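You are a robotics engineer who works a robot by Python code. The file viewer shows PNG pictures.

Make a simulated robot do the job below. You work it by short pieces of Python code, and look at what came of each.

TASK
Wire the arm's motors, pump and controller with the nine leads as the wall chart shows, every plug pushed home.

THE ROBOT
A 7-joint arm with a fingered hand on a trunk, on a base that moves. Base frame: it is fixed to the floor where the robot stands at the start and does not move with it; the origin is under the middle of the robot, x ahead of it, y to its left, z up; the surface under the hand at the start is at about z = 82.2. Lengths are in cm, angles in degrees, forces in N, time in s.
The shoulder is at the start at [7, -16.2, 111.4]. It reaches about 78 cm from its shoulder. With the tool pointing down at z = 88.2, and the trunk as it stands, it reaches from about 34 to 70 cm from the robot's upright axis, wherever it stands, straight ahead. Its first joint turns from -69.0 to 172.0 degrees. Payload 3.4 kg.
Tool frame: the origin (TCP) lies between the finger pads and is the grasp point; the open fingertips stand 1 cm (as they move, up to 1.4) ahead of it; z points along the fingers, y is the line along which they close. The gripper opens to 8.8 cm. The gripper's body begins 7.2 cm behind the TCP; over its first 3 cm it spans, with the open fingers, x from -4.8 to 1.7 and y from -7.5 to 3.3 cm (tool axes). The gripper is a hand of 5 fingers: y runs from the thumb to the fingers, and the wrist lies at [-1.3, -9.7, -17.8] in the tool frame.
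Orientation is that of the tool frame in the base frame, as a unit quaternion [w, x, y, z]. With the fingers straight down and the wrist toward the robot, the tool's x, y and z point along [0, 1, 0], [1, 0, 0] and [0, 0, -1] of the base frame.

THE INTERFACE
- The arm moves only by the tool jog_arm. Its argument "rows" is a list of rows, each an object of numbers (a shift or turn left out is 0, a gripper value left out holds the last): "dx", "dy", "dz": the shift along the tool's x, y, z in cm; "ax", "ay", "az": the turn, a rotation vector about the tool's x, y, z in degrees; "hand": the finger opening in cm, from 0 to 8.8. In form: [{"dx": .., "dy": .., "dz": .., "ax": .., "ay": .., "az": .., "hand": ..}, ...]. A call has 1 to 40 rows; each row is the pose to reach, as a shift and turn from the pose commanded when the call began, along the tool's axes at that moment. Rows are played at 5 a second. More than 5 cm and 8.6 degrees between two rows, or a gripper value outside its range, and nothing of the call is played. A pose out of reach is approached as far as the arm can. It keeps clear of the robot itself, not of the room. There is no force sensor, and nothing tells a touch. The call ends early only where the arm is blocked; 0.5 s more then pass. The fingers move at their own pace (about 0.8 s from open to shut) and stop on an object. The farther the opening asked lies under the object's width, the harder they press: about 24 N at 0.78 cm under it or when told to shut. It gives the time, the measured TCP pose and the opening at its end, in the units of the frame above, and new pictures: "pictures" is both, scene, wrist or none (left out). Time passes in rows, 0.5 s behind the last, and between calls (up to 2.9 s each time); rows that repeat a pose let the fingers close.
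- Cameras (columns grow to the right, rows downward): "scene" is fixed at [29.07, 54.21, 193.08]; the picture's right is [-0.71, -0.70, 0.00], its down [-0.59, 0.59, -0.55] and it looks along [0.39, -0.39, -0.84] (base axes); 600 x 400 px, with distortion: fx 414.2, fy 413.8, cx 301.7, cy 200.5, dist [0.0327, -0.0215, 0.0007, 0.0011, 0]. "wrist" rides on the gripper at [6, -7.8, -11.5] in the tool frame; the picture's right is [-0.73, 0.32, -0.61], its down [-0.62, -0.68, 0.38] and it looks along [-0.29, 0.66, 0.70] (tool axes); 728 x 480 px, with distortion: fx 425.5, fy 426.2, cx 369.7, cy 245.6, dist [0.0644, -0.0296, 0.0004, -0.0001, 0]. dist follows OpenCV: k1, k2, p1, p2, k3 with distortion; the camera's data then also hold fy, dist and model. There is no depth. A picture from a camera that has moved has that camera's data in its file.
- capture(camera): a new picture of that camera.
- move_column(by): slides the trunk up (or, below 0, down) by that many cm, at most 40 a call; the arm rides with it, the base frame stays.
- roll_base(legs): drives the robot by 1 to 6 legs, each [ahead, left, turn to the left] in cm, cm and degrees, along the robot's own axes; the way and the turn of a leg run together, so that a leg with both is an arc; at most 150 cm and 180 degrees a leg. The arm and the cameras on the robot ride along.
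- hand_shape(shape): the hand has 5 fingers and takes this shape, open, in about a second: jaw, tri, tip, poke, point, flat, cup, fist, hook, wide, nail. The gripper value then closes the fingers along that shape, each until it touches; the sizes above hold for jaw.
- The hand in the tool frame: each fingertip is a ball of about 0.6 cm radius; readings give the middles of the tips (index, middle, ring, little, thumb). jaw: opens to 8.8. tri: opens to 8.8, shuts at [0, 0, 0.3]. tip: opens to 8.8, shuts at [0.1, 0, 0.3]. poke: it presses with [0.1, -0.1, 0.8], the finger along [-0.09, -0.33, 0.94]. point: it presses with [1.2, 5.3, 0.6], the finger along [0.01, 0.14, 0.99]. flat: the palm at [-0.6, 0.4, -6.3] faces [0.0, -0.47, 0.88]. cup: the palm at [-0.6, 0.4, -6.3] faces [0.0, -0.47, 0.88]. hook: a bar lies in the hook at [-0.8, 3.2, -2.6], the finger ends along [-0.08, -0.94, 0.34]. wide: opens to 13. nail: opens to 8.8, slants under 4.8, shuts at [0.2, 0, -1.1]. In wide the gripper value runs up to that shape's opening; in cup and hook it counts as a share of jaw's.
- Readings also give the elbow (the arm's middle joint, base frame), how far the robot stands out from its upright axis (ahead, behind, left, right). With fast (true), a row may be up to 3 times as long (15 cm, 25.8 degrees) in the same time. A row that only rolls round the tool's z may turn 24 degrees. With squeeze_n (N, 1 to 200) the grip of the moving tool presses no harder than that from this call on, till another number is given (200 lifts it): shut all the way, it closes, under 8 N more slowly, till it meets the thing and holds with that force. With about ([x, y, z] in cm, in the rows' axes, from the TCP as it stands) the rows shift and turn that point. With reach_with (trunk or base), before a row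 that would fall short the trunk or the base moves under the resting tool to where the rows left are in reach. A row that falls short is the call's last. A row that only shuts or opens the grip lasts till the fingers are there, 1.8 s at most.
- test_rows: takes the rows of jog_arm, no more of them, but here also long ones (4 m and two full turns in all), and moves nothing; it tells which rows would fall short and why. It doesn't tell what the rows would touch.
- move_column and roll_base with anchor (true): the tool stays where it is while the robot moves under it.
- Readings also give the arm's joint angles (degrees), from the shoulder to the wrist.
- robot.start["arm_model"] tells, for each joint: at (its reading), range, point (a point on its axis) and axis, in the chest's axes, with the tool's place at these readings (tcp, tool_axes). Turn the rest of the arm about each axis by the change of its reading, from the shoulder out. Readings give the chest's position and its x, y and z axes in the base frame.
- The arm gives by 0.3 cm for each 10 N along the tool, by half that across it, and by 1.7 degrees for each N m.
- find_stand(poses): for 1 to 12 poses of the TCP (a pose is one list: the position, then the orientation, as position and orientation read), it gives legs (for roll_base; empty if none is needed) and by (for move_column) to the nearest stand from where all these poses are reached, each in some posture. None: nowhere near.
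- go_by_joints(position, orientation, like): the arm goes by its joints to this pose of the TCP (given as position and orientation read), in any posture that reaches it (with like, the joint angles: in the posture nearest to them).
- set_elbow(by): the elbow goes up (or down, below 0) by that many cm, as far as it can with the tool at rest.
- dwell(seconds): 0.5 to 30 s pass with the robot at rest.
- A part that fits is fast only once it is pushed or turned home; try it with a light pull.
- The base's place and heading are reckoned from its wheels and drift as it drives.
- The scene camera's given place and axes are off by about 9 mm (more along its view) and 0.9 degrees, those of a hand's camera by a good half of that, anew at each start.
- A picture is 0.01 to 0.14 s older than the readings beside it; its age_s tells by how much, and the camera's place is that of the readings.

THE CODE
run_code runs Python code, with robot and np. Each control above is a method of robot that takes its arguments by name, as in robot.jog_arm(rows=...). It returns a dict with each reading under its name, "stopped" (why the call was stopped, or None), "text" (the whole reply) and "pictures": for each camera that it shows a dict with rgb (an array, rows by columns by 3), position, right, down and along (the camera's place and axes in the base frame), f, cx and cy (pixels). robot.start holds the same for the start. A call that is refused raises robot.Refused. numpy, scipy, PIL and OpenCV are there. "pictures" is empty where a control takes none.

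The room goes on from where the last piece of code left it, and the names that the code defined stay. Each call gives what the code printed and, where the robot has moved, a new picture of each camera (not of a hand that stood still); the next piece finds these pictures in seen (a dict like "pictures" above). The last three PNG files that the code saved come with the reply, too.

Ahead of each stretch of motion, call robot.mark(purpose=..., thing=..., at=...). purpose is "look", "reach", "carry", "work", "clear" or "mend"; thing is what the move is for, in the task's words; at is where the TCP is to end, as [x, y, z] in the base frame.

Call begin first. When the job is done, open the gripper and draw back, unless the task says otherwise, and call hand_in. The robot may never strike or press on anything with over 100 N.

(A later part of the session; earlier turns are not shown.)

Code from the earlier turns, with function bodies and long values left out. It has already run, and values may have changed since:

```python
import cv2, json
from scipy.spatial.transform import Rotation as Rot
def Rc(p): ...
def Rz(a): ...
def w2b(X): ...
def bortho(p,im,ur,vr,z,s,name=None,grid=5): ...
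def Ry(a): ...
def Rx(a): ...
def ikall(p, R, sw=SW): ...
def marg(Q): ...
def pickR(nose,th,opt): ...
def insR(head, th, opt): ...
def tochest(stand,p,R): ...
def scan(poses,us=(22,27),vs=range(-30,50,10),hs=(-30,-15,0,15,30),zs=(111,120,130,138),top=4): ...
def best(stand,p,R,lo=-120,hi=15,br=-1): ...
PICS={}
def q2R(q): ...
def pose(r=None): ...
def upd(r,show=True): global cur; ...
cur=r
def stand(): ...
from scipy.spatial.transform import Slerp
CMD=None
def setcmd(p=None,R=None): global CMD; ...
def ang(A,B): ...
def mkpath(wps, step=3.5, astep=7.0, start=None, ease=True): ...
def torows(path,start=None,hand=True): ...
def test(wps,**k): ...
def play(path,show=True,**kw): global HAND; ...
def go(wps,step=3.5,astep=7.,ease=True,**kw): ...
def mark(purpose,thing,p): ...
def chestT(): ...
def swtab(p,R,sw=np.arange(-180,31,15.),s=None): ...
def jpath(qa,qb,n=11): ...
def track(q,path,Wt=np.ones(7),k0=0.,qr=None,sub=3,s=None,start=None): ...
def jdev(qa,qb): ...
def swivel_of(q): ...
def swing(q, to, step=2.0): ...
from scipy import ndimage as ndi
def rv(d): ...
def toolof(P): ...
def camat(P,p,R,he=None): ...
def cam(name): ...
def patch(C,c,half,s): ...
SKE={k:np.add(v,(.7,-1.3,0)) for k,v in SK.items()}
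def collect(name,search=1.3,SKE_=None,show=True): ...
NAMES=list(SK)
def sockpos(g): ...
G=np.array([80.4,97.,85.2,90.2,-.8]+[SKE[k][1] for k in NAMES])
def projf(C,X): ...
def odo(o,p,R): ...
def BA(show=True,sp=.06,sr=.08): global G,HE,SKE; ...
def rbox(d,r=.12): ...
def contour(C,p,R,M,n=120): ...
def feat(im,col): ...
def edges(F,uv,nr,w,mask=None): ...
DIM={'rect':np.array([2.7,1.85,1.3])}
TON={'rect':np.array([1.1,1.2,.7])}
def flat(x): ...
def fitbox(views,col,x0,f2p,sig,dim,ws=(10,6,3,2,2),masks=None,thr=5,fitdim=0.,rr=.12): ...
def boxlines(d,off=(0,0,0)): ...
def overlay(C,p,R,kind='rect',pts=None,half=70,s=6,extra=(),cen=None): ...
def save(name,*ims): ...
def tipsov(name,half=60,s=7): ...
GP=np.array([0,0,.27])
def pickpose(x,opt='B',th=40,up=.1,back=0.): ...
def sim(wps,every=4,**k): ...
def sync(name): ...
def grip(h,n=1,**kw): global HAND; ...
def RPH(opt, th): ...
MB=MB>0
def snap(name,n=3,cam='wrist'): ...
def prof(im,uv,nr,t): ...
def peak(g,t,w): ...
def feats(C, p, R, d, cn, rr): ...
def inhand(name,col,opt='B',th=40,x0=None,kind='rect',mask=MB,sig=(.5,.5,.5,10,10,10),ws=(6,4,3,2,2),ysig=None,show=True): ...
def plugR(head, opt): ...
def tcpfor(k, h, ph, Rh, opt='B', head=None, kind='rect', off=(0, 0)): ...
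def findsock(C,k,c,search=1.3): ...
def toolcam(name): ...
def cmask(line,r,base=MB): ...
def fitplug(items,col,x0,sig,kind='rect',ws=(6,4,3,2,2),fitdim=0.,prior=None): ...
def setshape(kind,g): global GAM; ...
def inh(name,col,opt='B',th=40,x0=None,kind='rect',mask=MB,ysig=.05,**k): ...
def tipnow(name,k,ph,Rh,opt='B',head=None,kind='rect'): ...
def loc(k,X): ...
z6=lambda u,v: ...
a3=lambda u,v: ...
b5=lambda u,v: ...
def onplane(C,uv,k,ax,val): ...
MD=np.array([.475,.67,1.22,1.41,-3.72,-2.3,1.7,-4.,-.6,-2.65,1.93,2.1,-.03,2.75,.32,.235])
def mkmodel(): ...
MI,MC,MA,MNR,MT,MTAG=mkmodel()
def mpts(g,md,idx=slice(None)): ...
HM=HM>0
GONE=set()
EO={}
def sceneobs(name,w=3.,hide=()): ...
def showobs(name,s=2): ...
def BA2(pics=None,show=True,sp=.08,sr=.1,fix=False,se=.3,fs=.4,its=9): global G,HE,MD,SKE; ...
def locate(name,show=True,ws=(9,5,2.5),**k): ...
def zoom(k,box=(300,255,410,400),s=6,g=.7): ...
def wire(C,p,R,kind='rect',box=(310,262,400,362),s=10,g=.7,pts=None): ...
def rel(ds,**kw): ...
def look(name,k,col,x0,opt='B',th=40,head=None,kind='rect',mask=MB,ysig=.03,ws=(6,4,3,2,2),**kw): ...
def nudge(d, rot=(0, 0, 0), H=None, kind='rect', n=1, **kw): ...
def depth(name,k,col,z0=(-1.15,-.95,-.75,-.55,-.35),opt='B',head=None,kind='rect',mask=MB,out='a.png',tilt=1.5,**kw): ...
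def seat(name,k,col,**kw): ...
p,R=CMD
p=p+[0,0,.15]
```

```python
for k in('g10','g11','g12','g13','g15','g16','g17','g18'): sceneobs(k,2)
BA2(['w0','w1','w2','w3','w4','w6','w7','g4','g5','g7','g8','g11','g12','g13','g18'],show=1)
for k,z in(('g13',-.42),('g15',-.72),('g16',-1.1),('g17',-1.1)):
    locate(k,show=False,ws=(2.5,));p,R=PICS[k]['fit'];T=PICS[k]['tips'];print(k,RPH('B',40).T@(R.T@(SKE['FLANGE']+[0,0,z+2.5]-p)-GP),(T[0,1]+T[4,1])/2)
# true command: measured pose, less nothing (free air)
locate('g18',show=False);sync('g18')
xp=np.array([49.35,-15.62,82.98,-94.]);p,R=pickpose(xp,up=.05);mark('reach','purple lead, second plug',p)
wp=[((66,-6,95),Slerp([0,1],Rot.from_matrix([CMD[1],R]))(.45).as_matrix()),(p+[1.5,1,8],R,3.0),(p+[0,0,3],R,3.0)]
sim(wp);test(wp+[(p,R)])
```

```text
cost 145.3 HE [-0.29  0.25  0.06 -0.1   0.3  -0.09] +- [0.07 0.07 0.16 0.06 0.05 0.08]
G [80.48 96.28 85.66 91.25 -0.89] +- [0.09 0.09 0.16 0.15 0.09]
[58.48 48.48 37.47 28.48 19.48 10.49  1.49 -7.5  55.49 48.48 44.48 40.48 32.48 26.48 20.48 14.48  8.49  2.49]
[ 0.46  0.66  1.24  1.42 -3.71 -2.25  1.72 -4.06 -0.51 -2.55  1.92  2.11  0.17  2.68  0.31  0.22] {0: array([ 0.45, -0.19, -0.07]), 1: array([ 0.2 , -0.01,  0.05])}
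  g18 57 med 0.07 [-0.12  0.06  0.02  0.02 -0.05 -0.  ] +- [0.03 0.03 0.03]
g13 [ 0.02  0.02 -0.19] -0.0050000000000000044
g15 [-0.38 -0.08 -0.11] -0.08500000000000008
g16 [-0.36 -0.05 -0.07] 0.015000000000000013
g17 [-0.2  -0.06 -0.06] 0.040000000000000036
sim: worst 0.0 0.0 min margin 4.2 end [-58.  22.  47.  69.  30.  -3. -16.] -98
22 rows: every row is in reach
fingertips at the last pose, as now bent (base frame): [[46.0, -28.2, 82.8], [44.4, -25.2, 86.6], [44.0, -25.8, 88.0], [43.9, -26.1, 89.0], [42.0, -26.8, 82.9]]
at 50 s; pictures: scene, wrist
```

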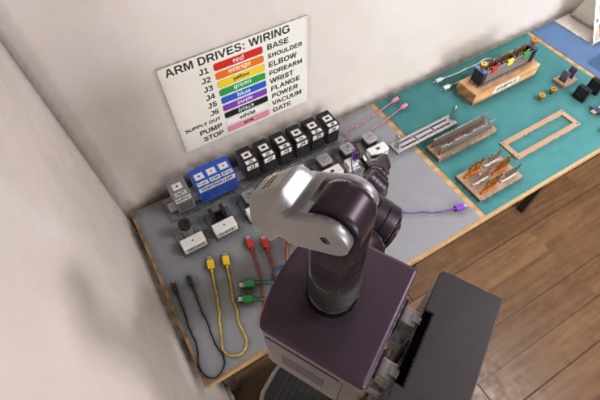

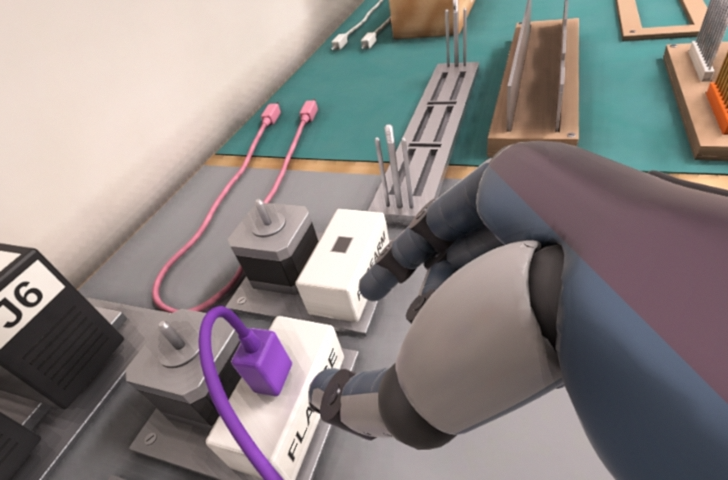

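```python
YP=0.
def inhand(name,col,opt='B',th=40,x0=None,kind='rect',mask=MB,sig=(.5,.5,.5,10,10,10),ws=(6,4,3,2,2),ysig=None,show=True):
    R0_=RPH(opt,th);f=lambda x:(GP+R0_@x[:3],R0_@rv(x[3:6]))
    pr=None if ysig is None else (lambda x:[(f(x)[0][1]-YP)/ysig*.5])
    x,sh,qq,pts,sd=fitplug([(toolcam(name),f,mask)],col,np.zeros(6) if x0 is None else x0,sig,kind,ws,prior=pr)
    p,R=f(x);return x,p,R,pts[0],qq
def inh(name,col,opt='B',th=40,x0=None,kind='rect',mask=MB,ysig=.02,**k):
    o=[];setshape(kind,0)
    starts=[np.zeros(6) if x0 is None else x0]+([] if x0 is not None else [np.array([-.1,0,-.1,0,2,a]) for a in(-5,5)])
    c=[inhand(name,col,opt,th,s,kind,mask,ysig=ysig,**k) for s in starts];o.append(max(c,key=lambda a:a[4][0]/(1+a[4][1])))
    setshape(kind,1);o.append(inhand(name,col,opt,th,o[0][0],kind,mask,ysig=ysig,ws=(3,2)));setshape(kind,0)
    x=(o[0][0]+o[1][0])/2;R0_=RPH(opt,th);p,R=GP+R0_@x[:3],R0_@rv(x[3:6]);L=DIM[kind][0]/2+TON[kind][0]
    print(name,'inhand',x,'tips',*[R0_.T@(a[1]+a[2][:,0]*L-GP) for a in o],o[0][4],o[1][4]);return x,p,R,o[0][3]
def look(name,k,col,x0=None,opt='B',th=40,head=None,kind='rect',mask=MB,ysig=.02,ws=(6,4,3,2,2),new=True,**kw):
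    if new: snap(name);locate(name)
    h=inh(name,col,opt,th,x0,kind,mask,ysig,ws=ws);t=tipnow(name,k,*h[1:3],opt,head,kind);p,R=PICS[name].get('fit') or toolof(PICS[name])
    T=PICS[name]['tips'];print('  tcp',p,'cmd',CMD[0],'fingers',p+R@T[0]-SKE[k],p+R@T[4]-SKE[k],'chest',cur['chest axes'][2][:2])
    save('a.png',wire(toolcam(name),h[1],h[2],kind,pts=h[3],**kw));return h[:3]+t
def lying(name,col,x0,kind='rect',mask=HM,zs=.05,ws=(12,8,5,3,2,2),out='a.png'):
    setshape(kind,0);C=cam(name);x,sh,qq,pts,sd=fitplug([(C,flat,mask)],col,x0,[1,1,zs,10],kind,ws=ws);print(name,col,x,qq,sd)
    if out: save(out,overlay(C,*flat(x),kind,pts=pts[0],half=70,s=5))
    return x
go(wp,step=4.2);snap('p2');xp=lying('p2','purple',xp)
```

```text
t 55.7 p [ 49.53 -15.76  86.13] w 2.93 q [-55.0, 20.1, 51.4, 69.0, 57.5, -6.0, -47.8] stop None
  err [ 0.17 -0.32 -0.11] [0.02 0.2  0.04]
p2 purple [  49.51  -15.43   82.97 -104.69] (174, 0.198) [0.01 0.02 0.01 0.14]
at 56 s; pictures: scene, wrist, a.png
```

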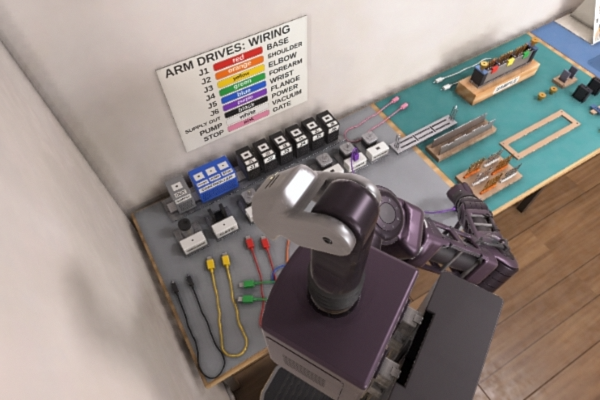

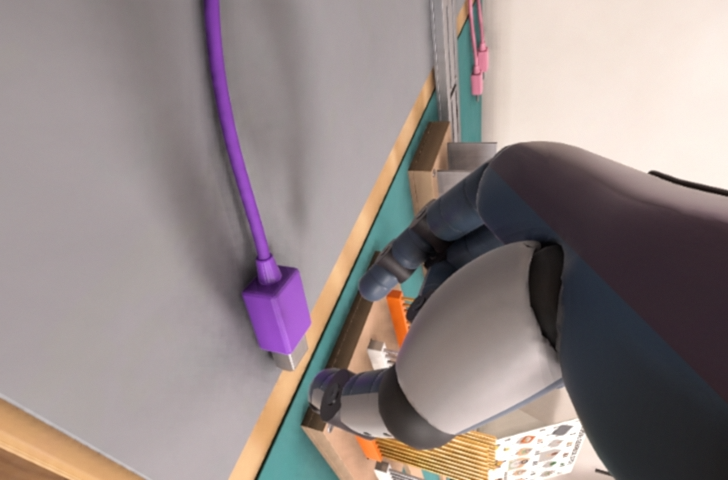

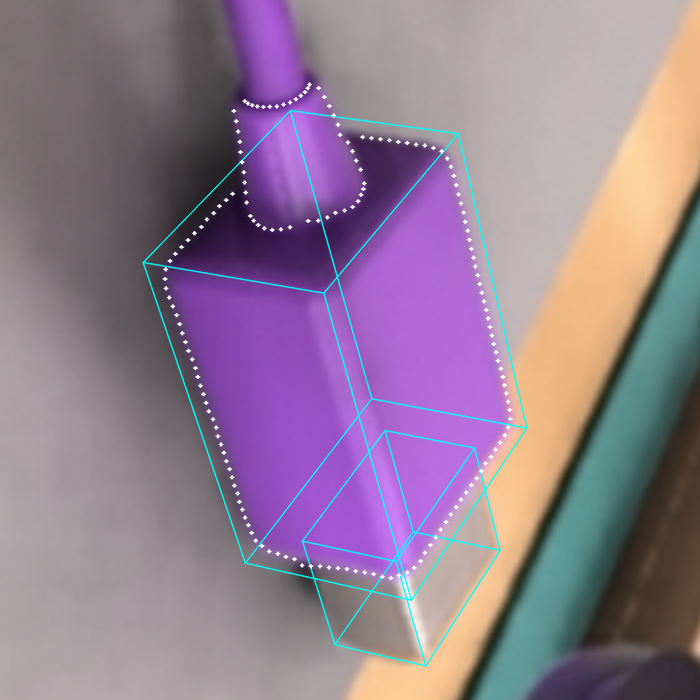

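```python
def pick(name,x,opt='B',th=40,up=.08,back=0.,sq=14,close=.6):
    sync(name);p,R=pickpose(x,opt,th,up,back);go([(p+[0,0,1.2],R),(p,R)],step=1.6,astep=6);grip(close,squeeze_n=sq)
def nominal(opt='B',th=40,x=(-.05,0,-.08,0,1.5,0)):
    R0_=RPH(opt,th);return GP+R0_@np.array(x[:3],float),R0_@rv(np.array(x[3:],float))
def mid(Ra,Rb,t=.5): return Slerp([0,1],Rot.from_matrix([Ra,Rb]))(t).as_matrix()
p,R=pickpose(xp);pj,Rj=tcpfor('J6',.7,*nominal())
wp=[(p+[0,0,2],R),((58,-10,94),mid(R,Rj,.2)),((78,-1,100),mid(R,Rj,.8)),(pj+[-4,0,3.5],Rj),(pj+[0,0,1],Rj),(pj,Rj)]
sim([(p,R)]+wp);test([(p,R)]+wp)
```

```text
sim: worst 0.0 0.0 min margin 18.8 end [ 31.  25.  66.  49. -36. -27.  82.] 22
24 rows: every row is in reach
fingertips at the last pose, as now bent (base frame): [[93.1, -23.5, 94.1], [90.1, -20.1, 96.5], [88.9, -19.5, 95.8], [87.9, -19.3, 95.6], [94.2, -19.3, 94.1]]
at 56 s; pictures: scene, wrist
```

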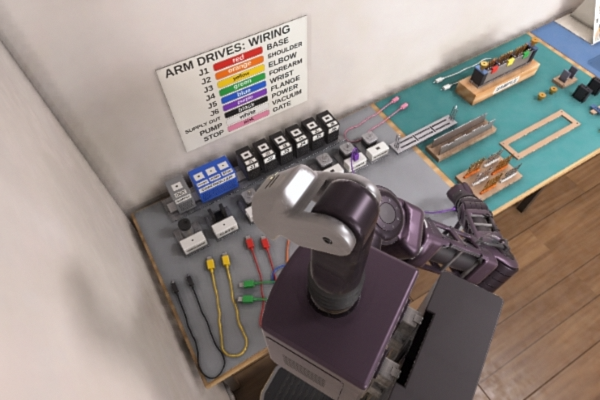

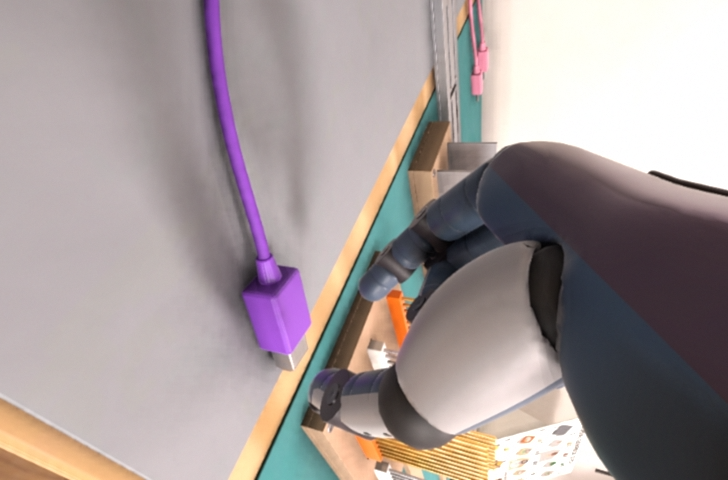

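```python
pick('p2',xp);snap('p2g');H=inh('p2g','purple')
if 1.0<cur['gripper_width']<2.0:
    mark('carry','purple lead plug to J6',pj);go(wp);H=look('j6a','J6','purple')
```

```text
t 56.8 p [ 49.47 -15.09  83.38] w 2.93 q [-36.8, 12.8, 69.3, 67.3, 34.9, -17.4, -46.4] stop None
  err [-0.08  0.17  0.12] [-0.04 -0.32  0.09]
t 58.2 p [ 49.49 -15.08  83.4 ] w 1.11 q [-36.8, 12.8, 69.3, 67.3, 34.9, -17.5, -46.4] stop None
  tips [0.02, 1.17, 0.33] [-0.03, -1.42, 0.25]
p2g inhand [ 0.25 -0.03 -0.35  0.67 -0.48 -1.63] tips [ 2.75 -0.1  -0.34] [ 2.75 -0.1  -0.32] (111, 0.275) (111, 0.251)
t 64.0 p [95.47  2.68 94.54] w 1.03 q [45.7, 21.4, 94.3, 51.7, -33.6, -18.0, 44.2] stop None
  err [-0.18  0.32 -0.04] [-0.35 -0.17 -0.23]
j6a inhand [ 0.2  -0.01 -0.4   2.03 -1.68 -1.87] tips [ 2.7  -0.09 -0.32] [ 2.69 -0.08 -0.33] (104, 0.357) (100, 0.341)
  tip-socket [-0.07  0.39  0.4 ] tilt [ 1.56  2.97 -2.2 ]
  tcp [95.39  2.69 94.53] cmd [95.64  2.37 94.58] fingers [-0.16 -0.81  3.07] [-0.28  1.68  3.27] chest [0.0011, -0.0022]
at 64 s; pictures: scene, wrist, a.png
```

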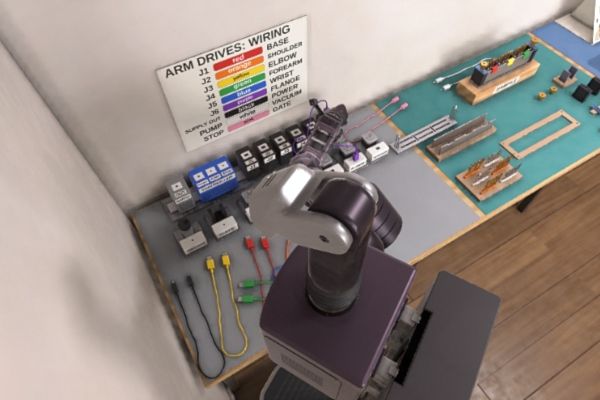

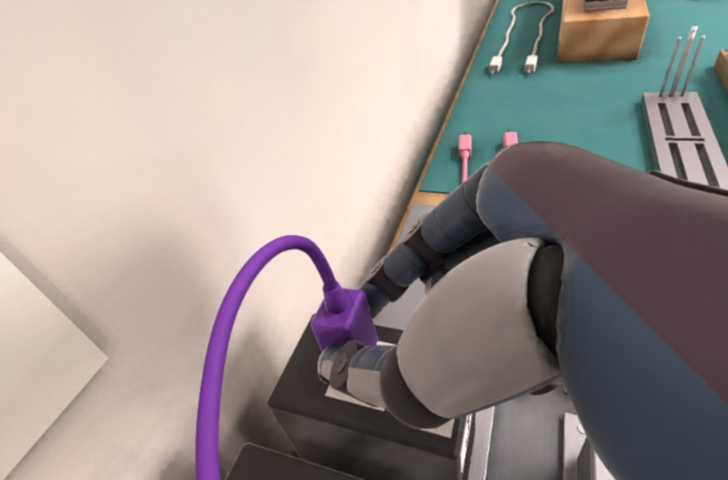

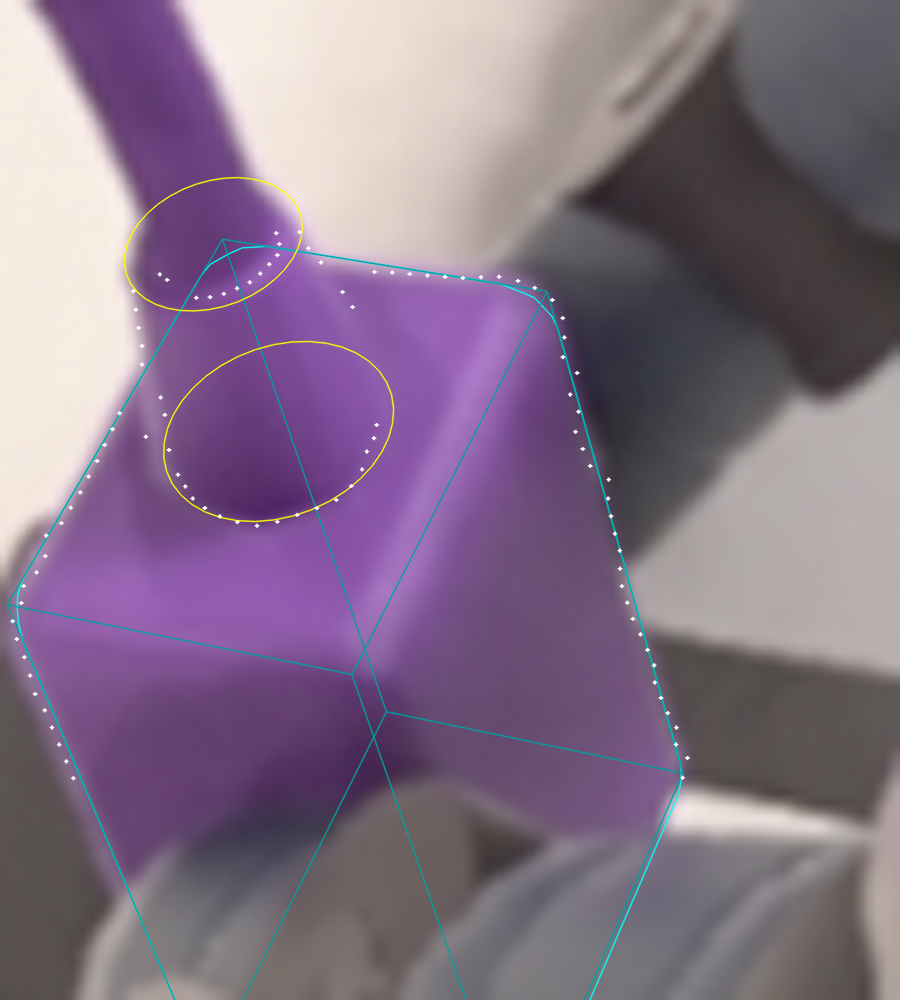

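```python
HMO=HM.copy()
HC=np.zeros((480,728),np.uint8);cv2.fillPoly(HC,[np.array([(310,320),(322,286),(358,284),(385,255),(420,215),(480,160),(500,143),(540,138),(727,175),(727,479),(600,479),(560,400),(470,414),(445,424),(425,433),(400,426),(383,412),(361,407),(344,394),(329,389),(316,376),(315,355)])],1)
cv2.fillPoly(HC,[np.array([(380,303),(425,290),(405,318),(397,344),(380,344)])],0);HC=HC>0
def sceneobs(name,w=3.,hide=()):
    C=cam(name);X=mpts(G,MD);M=Rz(G[4]);v=C['position']-X;dist=np.linalg.norm(v,axis=1);vl=v@M/dist[:,None]
    T=C['tips'];HM_=HC if T[0,1]-T[4,1]<3.1 else HMO
    face=np.where(MTAG==4,vl[:,1],np.where((MTAG==2)|(MTAG==5),-vl[:,0],vl[:,2]))
    c=(X-C['position'])@Rc(C);ok=(c[:,2]>4)&(np.hypot(c[:,0],c[:,1])<1.15*c[:,2])&(face>.22)&(dist<62)
    for k in set(hide)|PICS[name].setdefault('gone',set(GONE)): ok&=~((MI==NAMES.index(k))&((MTAG==0)|(MTAG==3)))
    idx=np.where(ok)[0]
    if len(idx)==0: EO[name]=None;return
    uv=projf(C,X[idx]);tg=projf(C,X[idx]+.01*MT[idx]@M.T)-uv;nr=np.stack([tg[:,1],-tg[:,0]],1);nr/=np.linalg.norm(nr,axis=1)[:,None]
    dn=((projf(C,X[idx]+.01*MNR[idx]@M.T)-uv)*nr).sum(1);nr*=np.sign(dn)[:,None]
    rgb=C['rgb'].astype(np.float32);t=np.arange(-w-3,w+3.01,.25);g=-ndi.gaussian_filter1d(prof(rgb,uv,nr,t).mean(2),2.5,axis=1,order=1)*4
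    off,b=peak(g,t,w);e=uv+nr*off[:,None];s=prof(rgb,e,nr,np.array([-2.,2.]));br,dk=s[:,0],s[:,1]
    sat=lambda a:(a.max(1)-a.min(1))/(a.max(1)+20)
    q=e.round().astype(int);ok=(np.abs(off)<w-.3)&(e[:,0]>4)&(e[:,0]<723)&(e[:,1]>4)&(e[:,1]<475)&~HM_[q[:,1].clip(0,479),q[:,0].clip(0,727)]
    ctl=(MI[idx]>=9)&(MI[idx]<12)&(MTAG[idx]==1)
    ok&=(sat(br)<.2)&((sat(dk)<.25)|ctl)&(dk.mean(1)<np.where(MI[idx]==8,.8,.68)*br.mean(1))&(b>np.where(MTAG[idx]>=4,8,15))&(np.abs(dn)*100>5)
    EO[name]=(idx[ok],e[ok],nr[ok]) if ok.sum()>3 else None
def modelov(name,box=(220,280,500,480),s=5):
    C=cam(name);o=cv2.resize(((C['rgb'][box[1]:box[3],box[0]:box[2]]/255.)**.7*255).astype(np.uint8),None,fx=s,fy=s,interpolation=cv2.INTER_CUBIC)
    T=lambda uv:tuple(int(v) for v in(((uv-box[:2]+.5)*s-.5)).round());X=mpts(G,MD);ok=((X-C['position'])@C['along']>4)&(np.linalg.norm(X-C['position'],axis=1)<35)
    for e in projf(C,X[ok]):
        if abs(e).max()<2000: cv2.circle(o,T(e),2,(0,255,255),-1)
    if EO.get(name) is not None:
        for e in EO[name][1]: cv2.circle(o,T(e),3,(255,0,0),1)
    return o
locate('j6a');save('b.png',modelov('j6a'));H=look('j6a','J6','purple',H[0],new=False)
```

```text
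j6a 9 med 0.08 [ 0.09 -0.03  0.04  0.01 -0.02 -0.02] +- [0.01 0.02 0.03]
j6a inhand [ 0.2  -0.   -0.4   2.3  -1.66 -1.89] tips [ 2.71 -0.09 -0.33] [ 2.69 -0.09 -0.34] (105, 0.421) (100, 0.338)
  tip-socket [0.02 0.36 0.44] tilt [ 1.58  2.93 -2.49]
  tcp [95.47  2.66 94.57] cmd [95.64  2.37 94.58] fingers [-0.08 -0.84  3.11] [-0.2   1.64  3.31] chest [0.0011, -0.0022]
at 64 s; pictures: b.png, a.png
```

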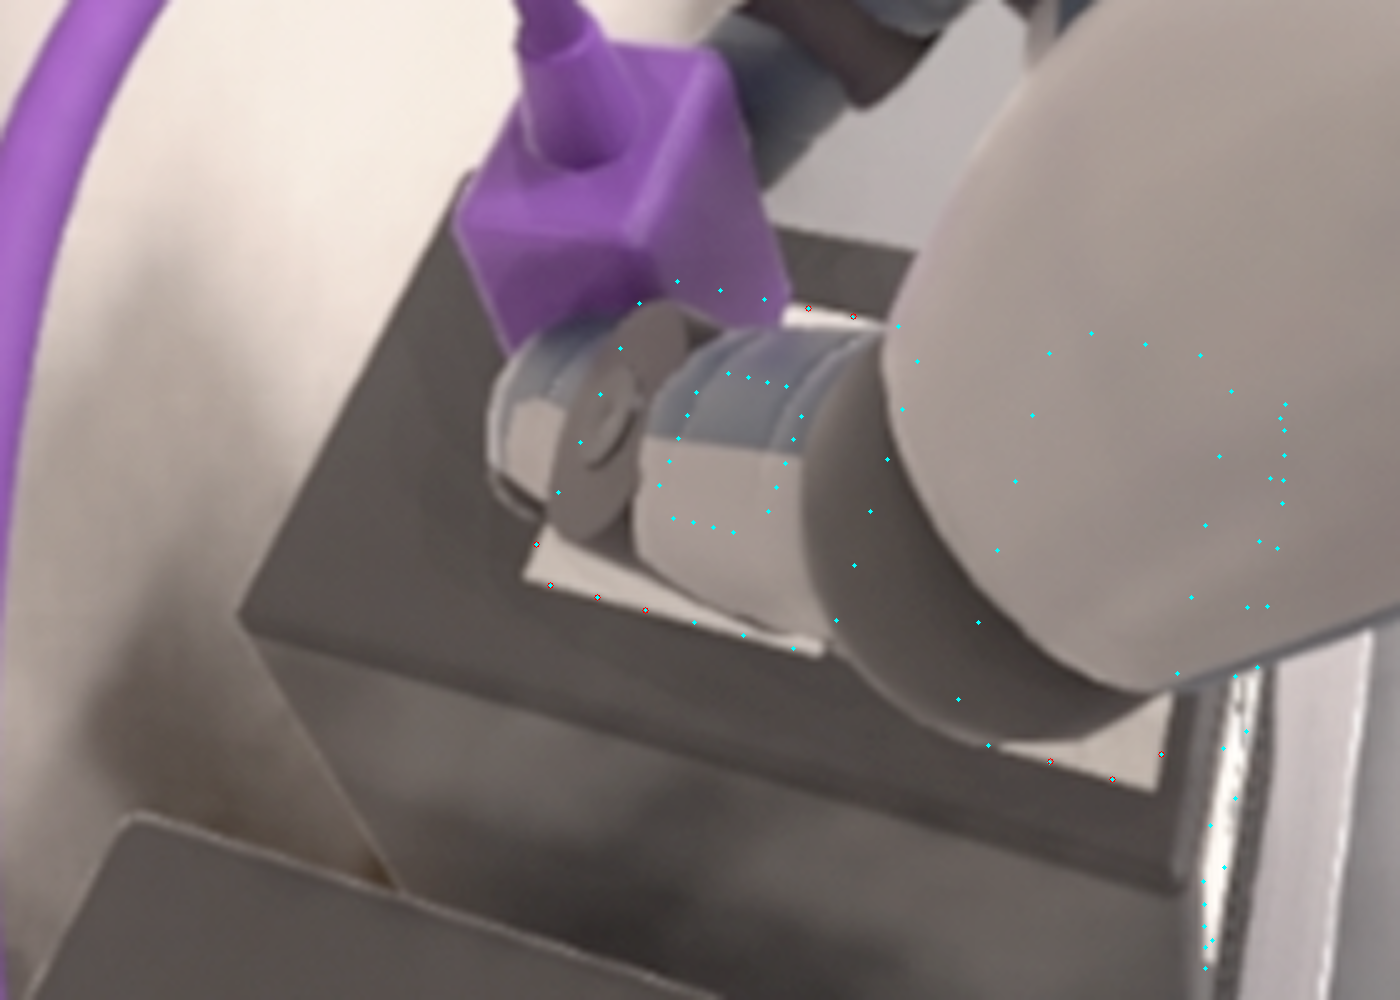

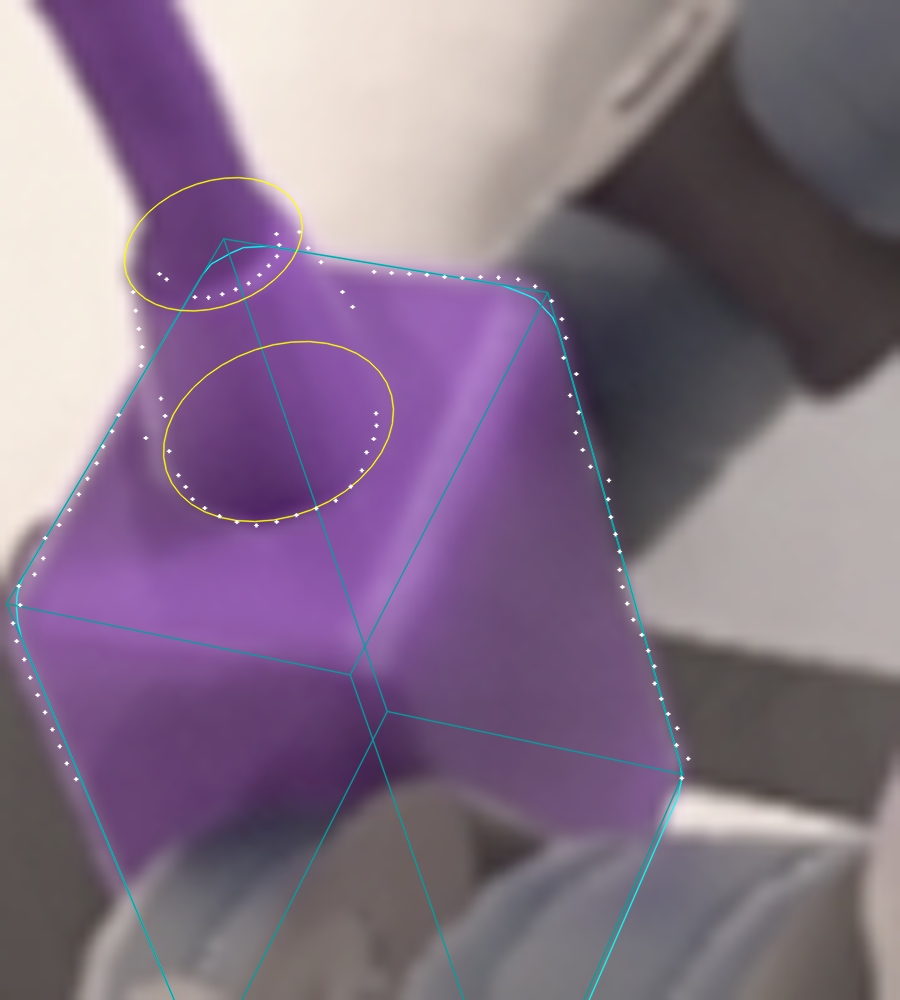

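```python
def center(H,h=.3,kind='rect',rot=True,gain=1.,**kw):
    t,e=H[3],H[4];r=-e if rot else np.zeros(3)
    if kind!='rect': r[2]=0
    return nudge((-t[0]*gain,-t[1]*gain,h-t[2]),r,H,kind,**kw)
center(H,.38);H=look('j6b','J6','purple',H[0])
```

```text
t 64.9 p [95.36  2.28 94.38] w 1.03 q [39.5, 21.7, 87.8, 51.4, -21.2, -17.5, 42.2] stop None
  err [-0.12  0.21 -0.11] [-0.37 -0.24 -0.07]
  j6b 15 med 0.06 [-0.08 -0.09  0.05 -0.01 -0.01 -0.04] +- [0.01 0.01 0.03]
j6b inhand [ 0.2  -0.01 -0.41  1.35 -1.74 -2.37] tips [ 2.72 -0.12 -0.33] [ 2.68 -0.1  -0.34] (104, 0.344) (103, 0.29)
  tip-socket [-0.05 -0.17  0.42] tilt [0.4 0.1 1. ]
  tcp [95.26  2.16 94.53] cmd [95.48  2.06 94.49] fingers [-0.24 -1.33  3.12] [-0.47  1.15  3.24] chest [0.001, -0.0022]
at 65 s; pictures: scene, wrist, a.png
```

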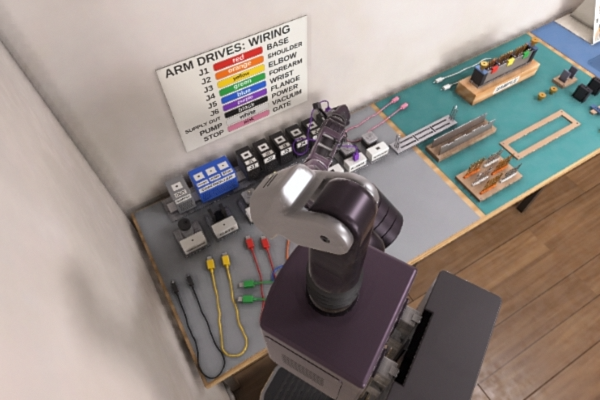

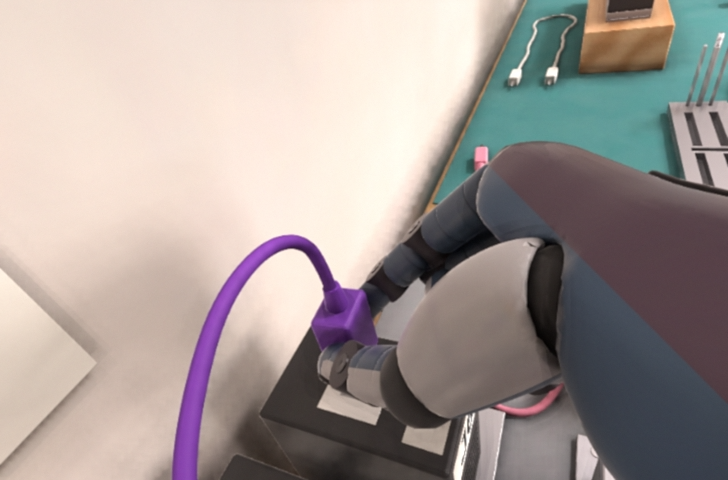

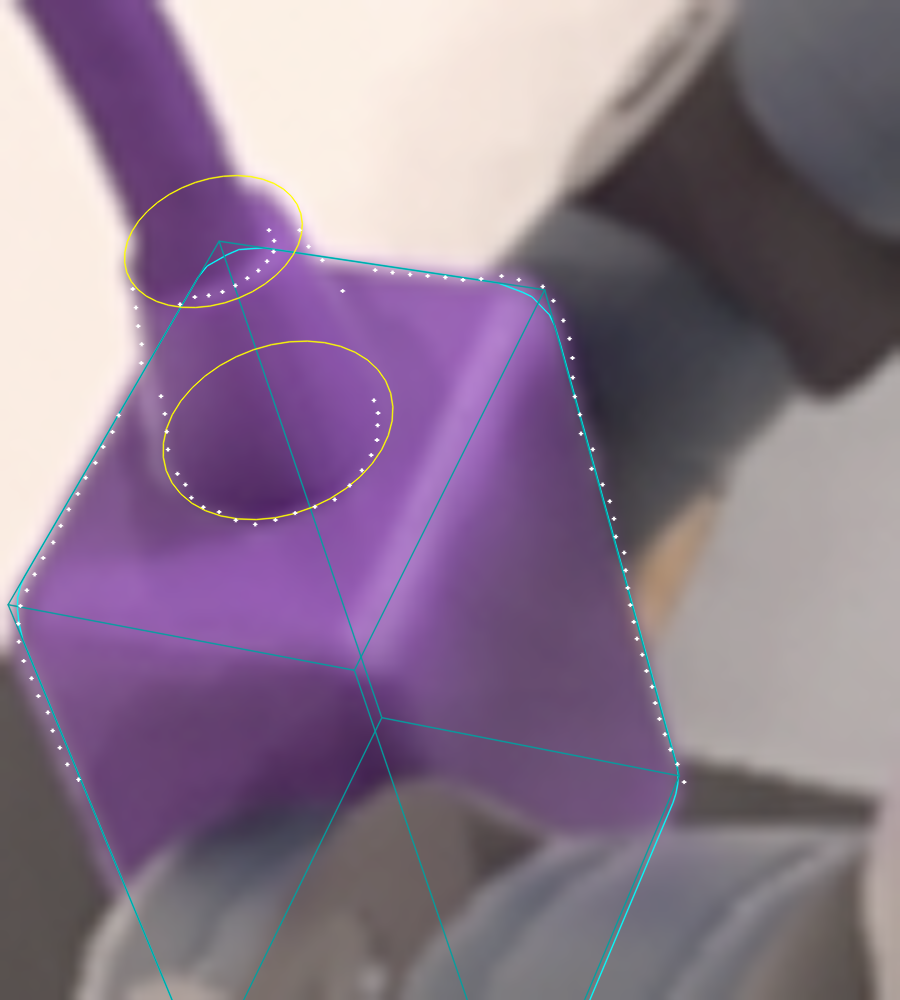

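```python
def enter(H,k,col,dep=.45):
    t=H[3];mark('work',col+' lead plug into '+k,CMD[0]-[0,0,t[2]+1.1]);d=np.array([-t[0],-t[1],0]);z=min(0,.3-t[2])
    return rel([d+[0,0,z],d+[0,0,min(z,.15-t[2])],d+[0,0,-t[2]-dep*.3],d+[0,0,-t[2]-dep]])
enter(H,'J6','purple');H=look('j6c','J6','purple',H[0]);depth('j6c','J6','purple',z0=(-.4,-.2,0),out='b.png')
```

```text
t 66.2 p [95.29  2.34 93.93] w 1.03 q [39.4, 22.2, 88.5, 49.1, -21.9, -15.4, 42.5] stop None
  err [-0.24  0.1   0.31] [-0.49 -0.1  -0.12]
  j6c 13 med 0.14 [-0.03 -0.01  0.03  0.03 -0.04 -0.05] +- [0.01 0.02 0.04]
j6c inhand [ 0.1  -0.01 -0.4   2.91 -0.91 -2.54] tips [ 2.62 -0.13 -0.34] [ 2.58 -0.12 -0.38] (105, 0.442) (106, 0.366)
  tip-socket [ 0.01  0.   -0.13] tilt [ 0.53 -0.76 -0.59]
  tcp [95.29  2.32 93.88] cmd [95.53  2.24 93.62] fingers [-0.2  -1.17  2.48] [-0.44  1.31  2.59] chest [0.0003, -0.0019]
j6c J6 seated [-0.   -0.   -0.15  0.45 -0.48  0.11] (107, 0.42) [(np.float64(-0.15), (106, 0.455)), (np.float64(-0.15), (107, 0.42)), (np.float64(-0.14), (107, 0.433))]
at 66 s; pictures: scene, wrist, a.png, b.png
```

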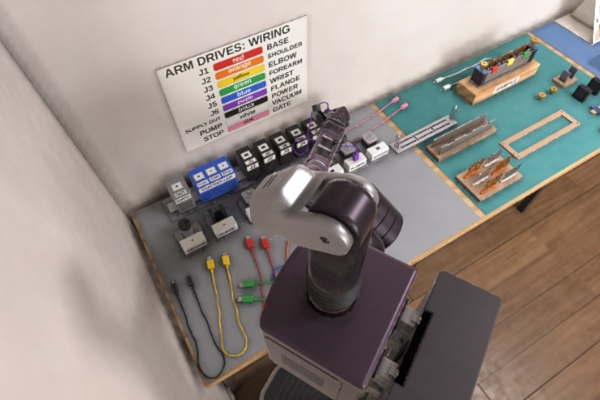

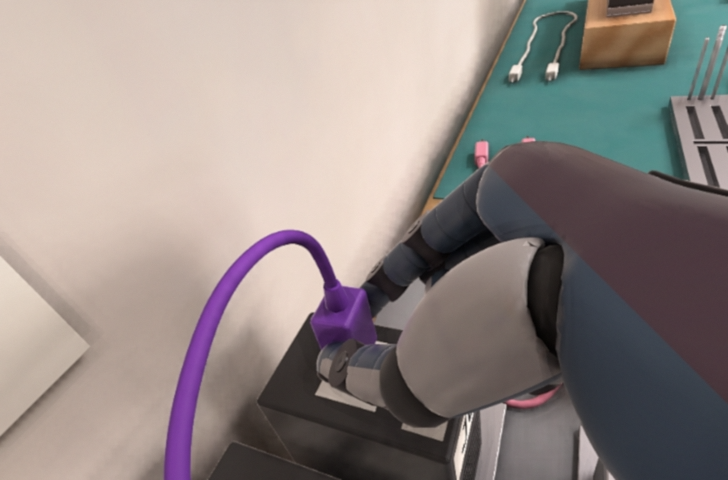

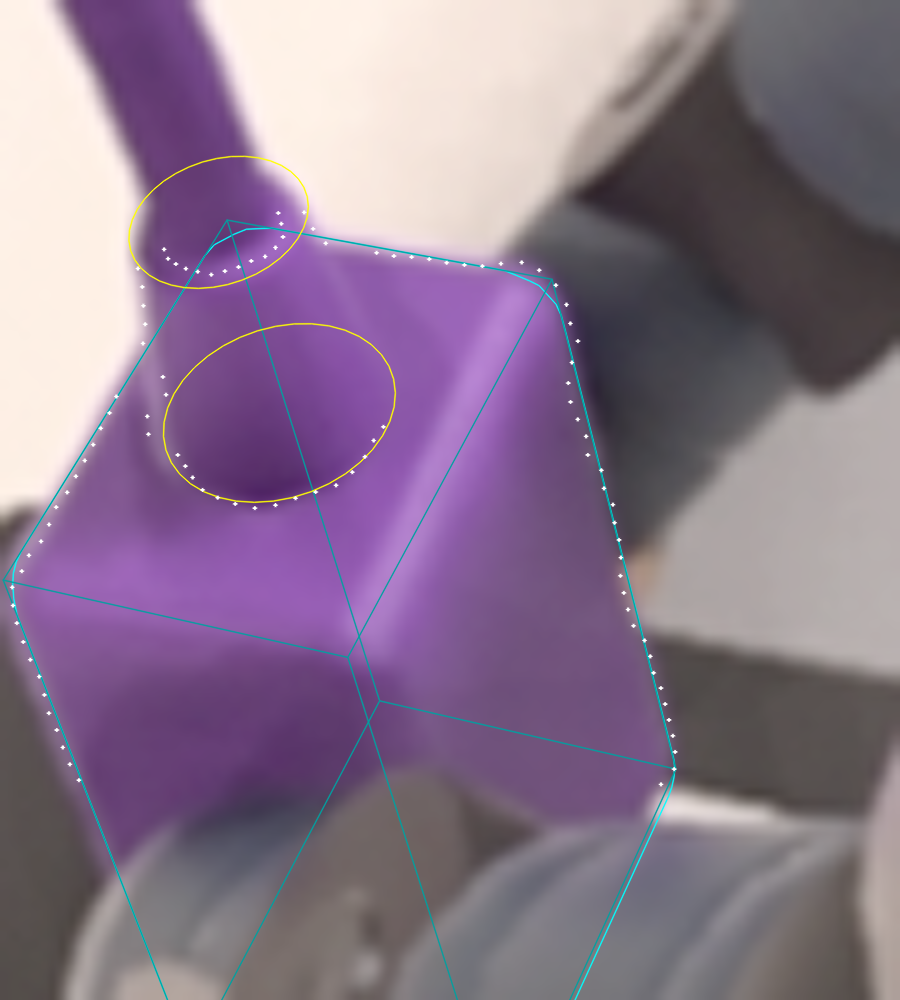

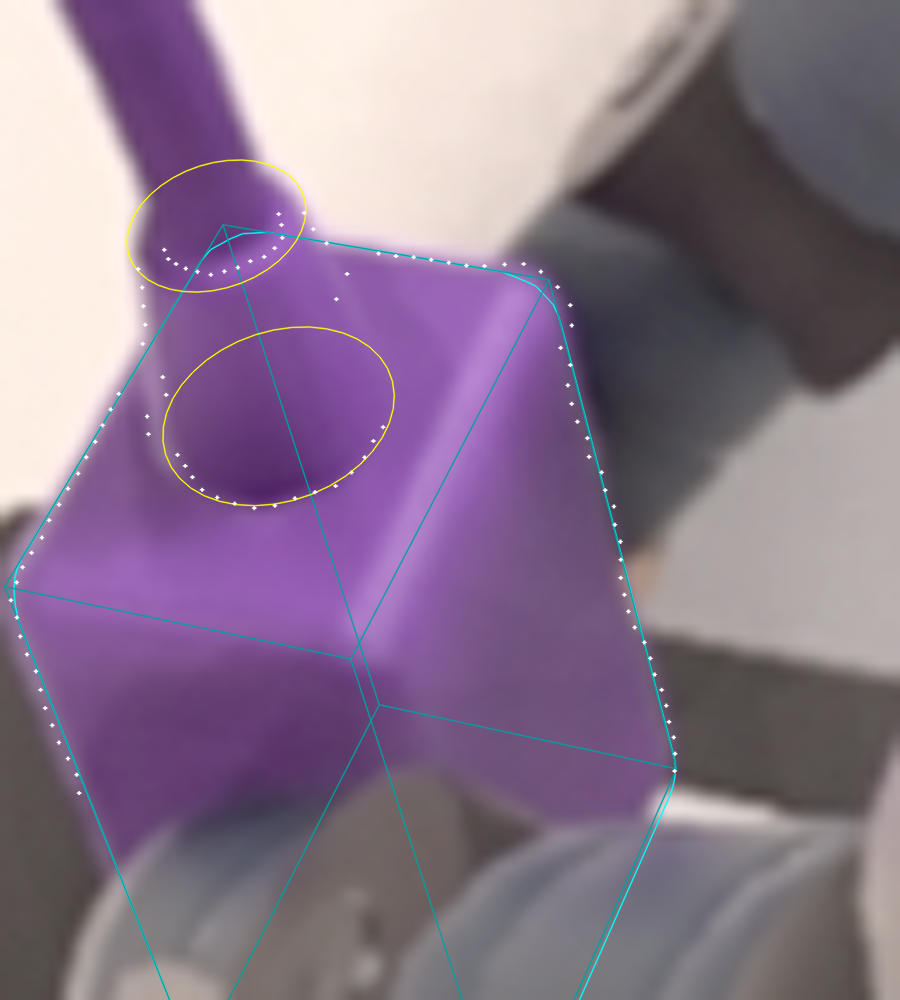

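```python
rel([(.02,.02,-.25),(.04,.04,-.5),(.05,.05,-.7)],squeeze_n=20);seat('j6d','J6','purple',z0=(-.7,-.5,-.3,-.1))
```

```text
t 67.1 p [95.41  2.39 93.45] w 1.04 q [39.6, 23.1, 89.6, 46.3, -23.0, -13.3, 42.8] stop None
  err [-0.18  0.1   0.53] [-0.52 -0.26 -0.27]
  j6d 8 med 0.07 [ 0.02 -0.01  0.05  0.   -0.02 -0.03] +- [0.01 0.02 0.03]
  tcp [95.37  2.36 93.49] cmd [95.58  2.29 92.92] fingers [-0.12 -1.13  2.09] [-0.35  1.35  2.2 ] tips [0.1  1.13 0.44] [ 0.15 -1.35  0.18] chest [-0.0003, -0.0013]
j6d J6 seated [ 0.01  0.01 -0.49 -0.16  0.55  0.1 ] (105, 0.387) [(np.float64(-0.49), (104, 0.386)), (np.float64(-0.49), (105, 0.387)), (np.float64(-0.49), (105, 0.401)), (np.float64(-0.23), (66, 0.687))]
at 67 s; pictures: scene, wrist, a.png
```

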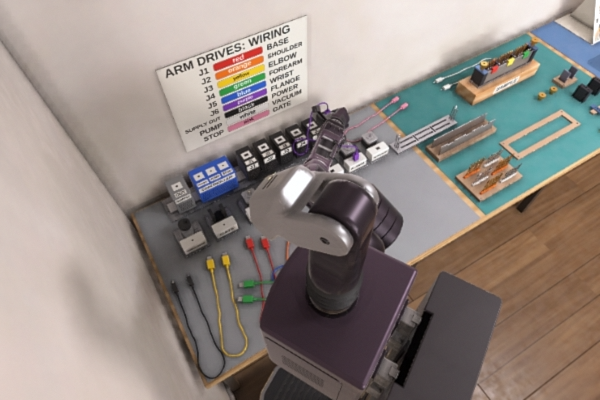

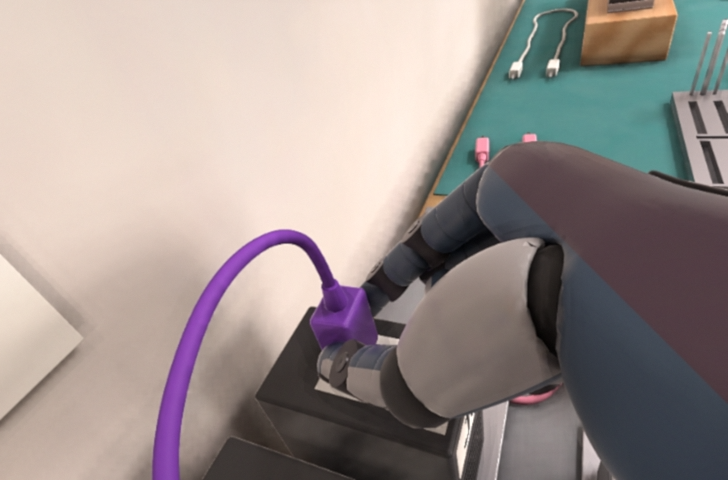

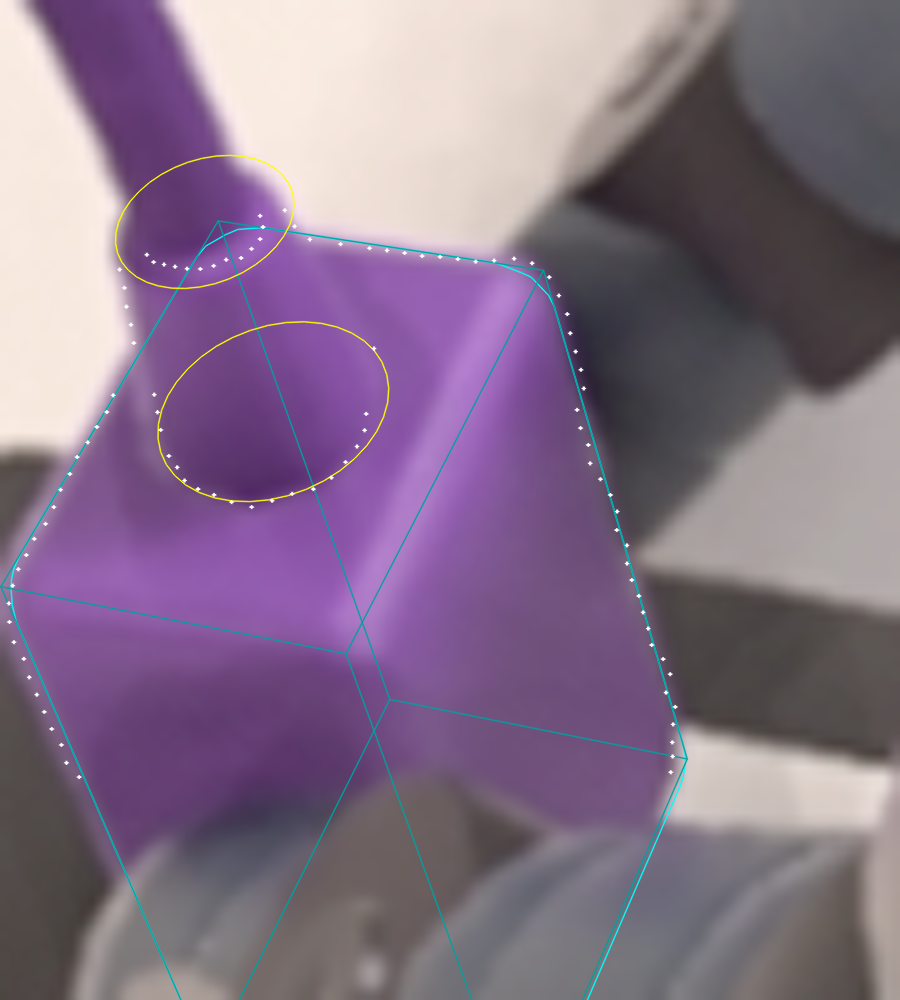

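```python
def push(d,lat=(.06,.08),n=4,**kw):
    p,R=CMD;return play([(p+np.array([lat[0],lat[1],-1])*d*t,R,0.) for t in np.arange(1,n+1)/n],squeeze_n=200,**kw)
push(1.25);seat('j6e','J6','purple',z0=(-1.1,-.9,-.7))
```

```text
t 68.1 p [95.28  2.22 92.67] w 0.97 q [39.5, 24.8, 91.3, 41.7, -24.4, -9.8, 43.2] stop None
  err [-0.38 -0.16  1.  ] [-0.62 -0.69 -0.47]
  j6e 8 med 0.21 [ 0.06  0.02  0.04 -0.01  0.    0.  ] +- [0.02 0.01 0.03]
  tcp [95.37  2.21 92.67] cmd [95.66  2.39 91.67] fingers [-0.13 -1.28  1.27] [-0.26  1.04  1.5 ] tips [0.1  1.13 0.44] [ 0.3  -1.18  0.18] chest [-0.0017, 0.0001]
j6e J6 seated [-0.01 -0.01 -0.94  0.92 -0.77  0.1 ] (107, 0.489) [(np.float64(-0.94), (97, 0.458)), (np.float64(-0.94), (105, 0.495)), (np.float64(-0.94), (107, 0.489))]
at 68 s; pictures: scene, wrist, a.png
```

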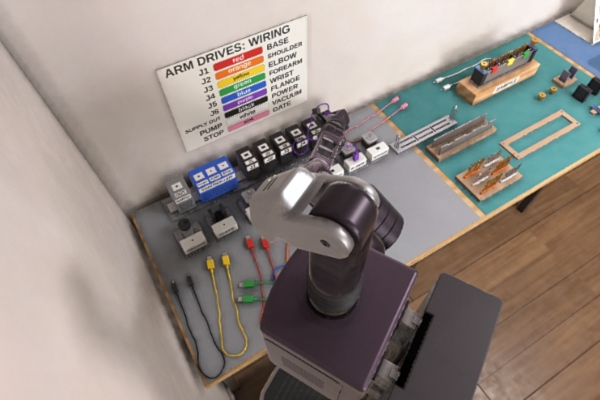

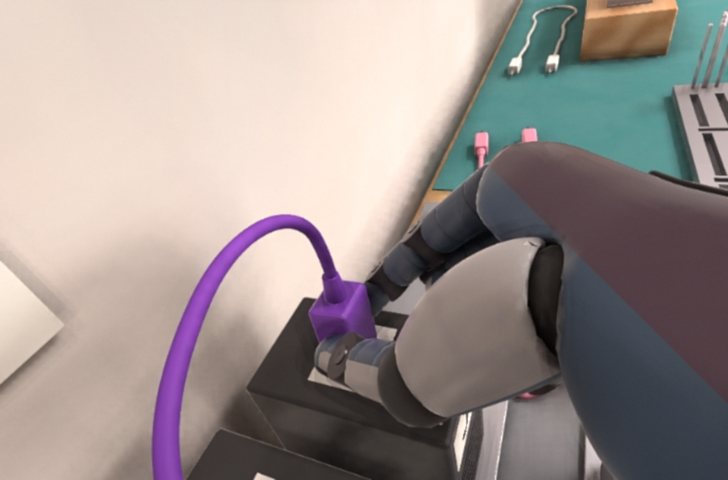

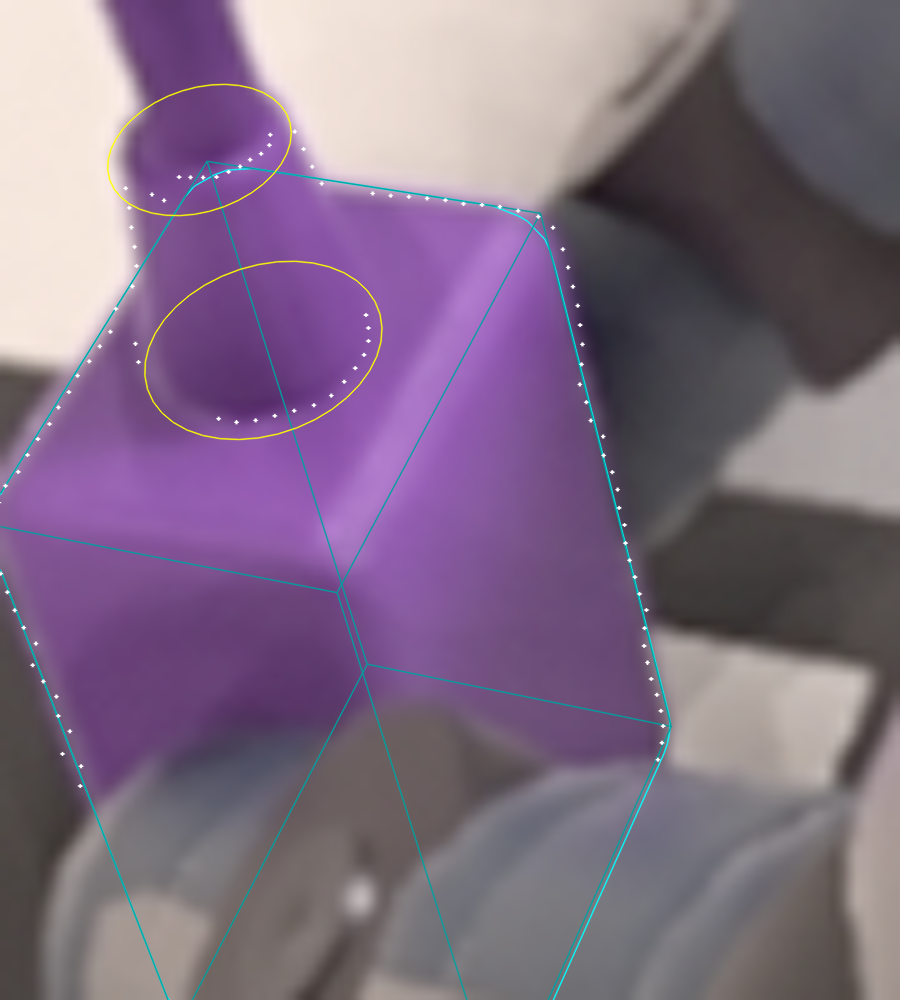

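```python
seat('j6f','J6','purple',z0=(-1.1,-.9),out=None)
push(.35,lat=(.15,.15),n=2);seat('j6g','J6','purple',z0=(-1.1,-.9))
```

```text
j6f 8 med 0.21 [ 0.06  0.02  0.04 -0.01  0.    0.  ] +- [0.02 0.01 0.03]
  tcp [95.37  2.21 92.67] cmd [95.66  2.39 91.67] fingers [-0.13 -1.28  1.27] [-0.26  1.04  1.5 ] tips [0.1  1.13 0.44] [ 0.3  -1.18  0.18] chest [-0.0017, 0.0001]
j6f J6 seated [-0.01 -0.01 -0.95  0.98 -0.74  0.14] (105, 0.485) [(np.float64(-0.94), (97, 0.479)), (np.float64(-0.95), (105, 0.485))]
t 68.8 p [95.28  2.34 92.53] w 0.98 q [39.6, 25.4, 92.1, 40.0, -25.2, -8.4, 43.3] stop None
  err [-0.43 -0.1   1.21] [-0.84 -0.98 -0.47]
  j6g 7 med 0.30 [ 0.06 -0.02  0.02  0.01 -0.01 -0.02] +- [0.02 0.01 0.03]
  tcp [95.35  2.24 92.59] cmd [95.71  2.44 91.32] fingers [-0.15 -1.26  1.2 ] [-0.2   1.05  1.55] tips [0.1  1.13 0.44] [ 0.45 -1.16  0.16] chest [-0.0026, 0.0011]
j6g J6 seated [-0.   -0.   -0.98  0.98 -0.73  0.15] (112, 0.525) [(np.float64(-0.98), (112, 0.526)), (np.float64(-0.98), (112, 0.525))]
at 69 s; pictures: scene, wrist, a.png
```

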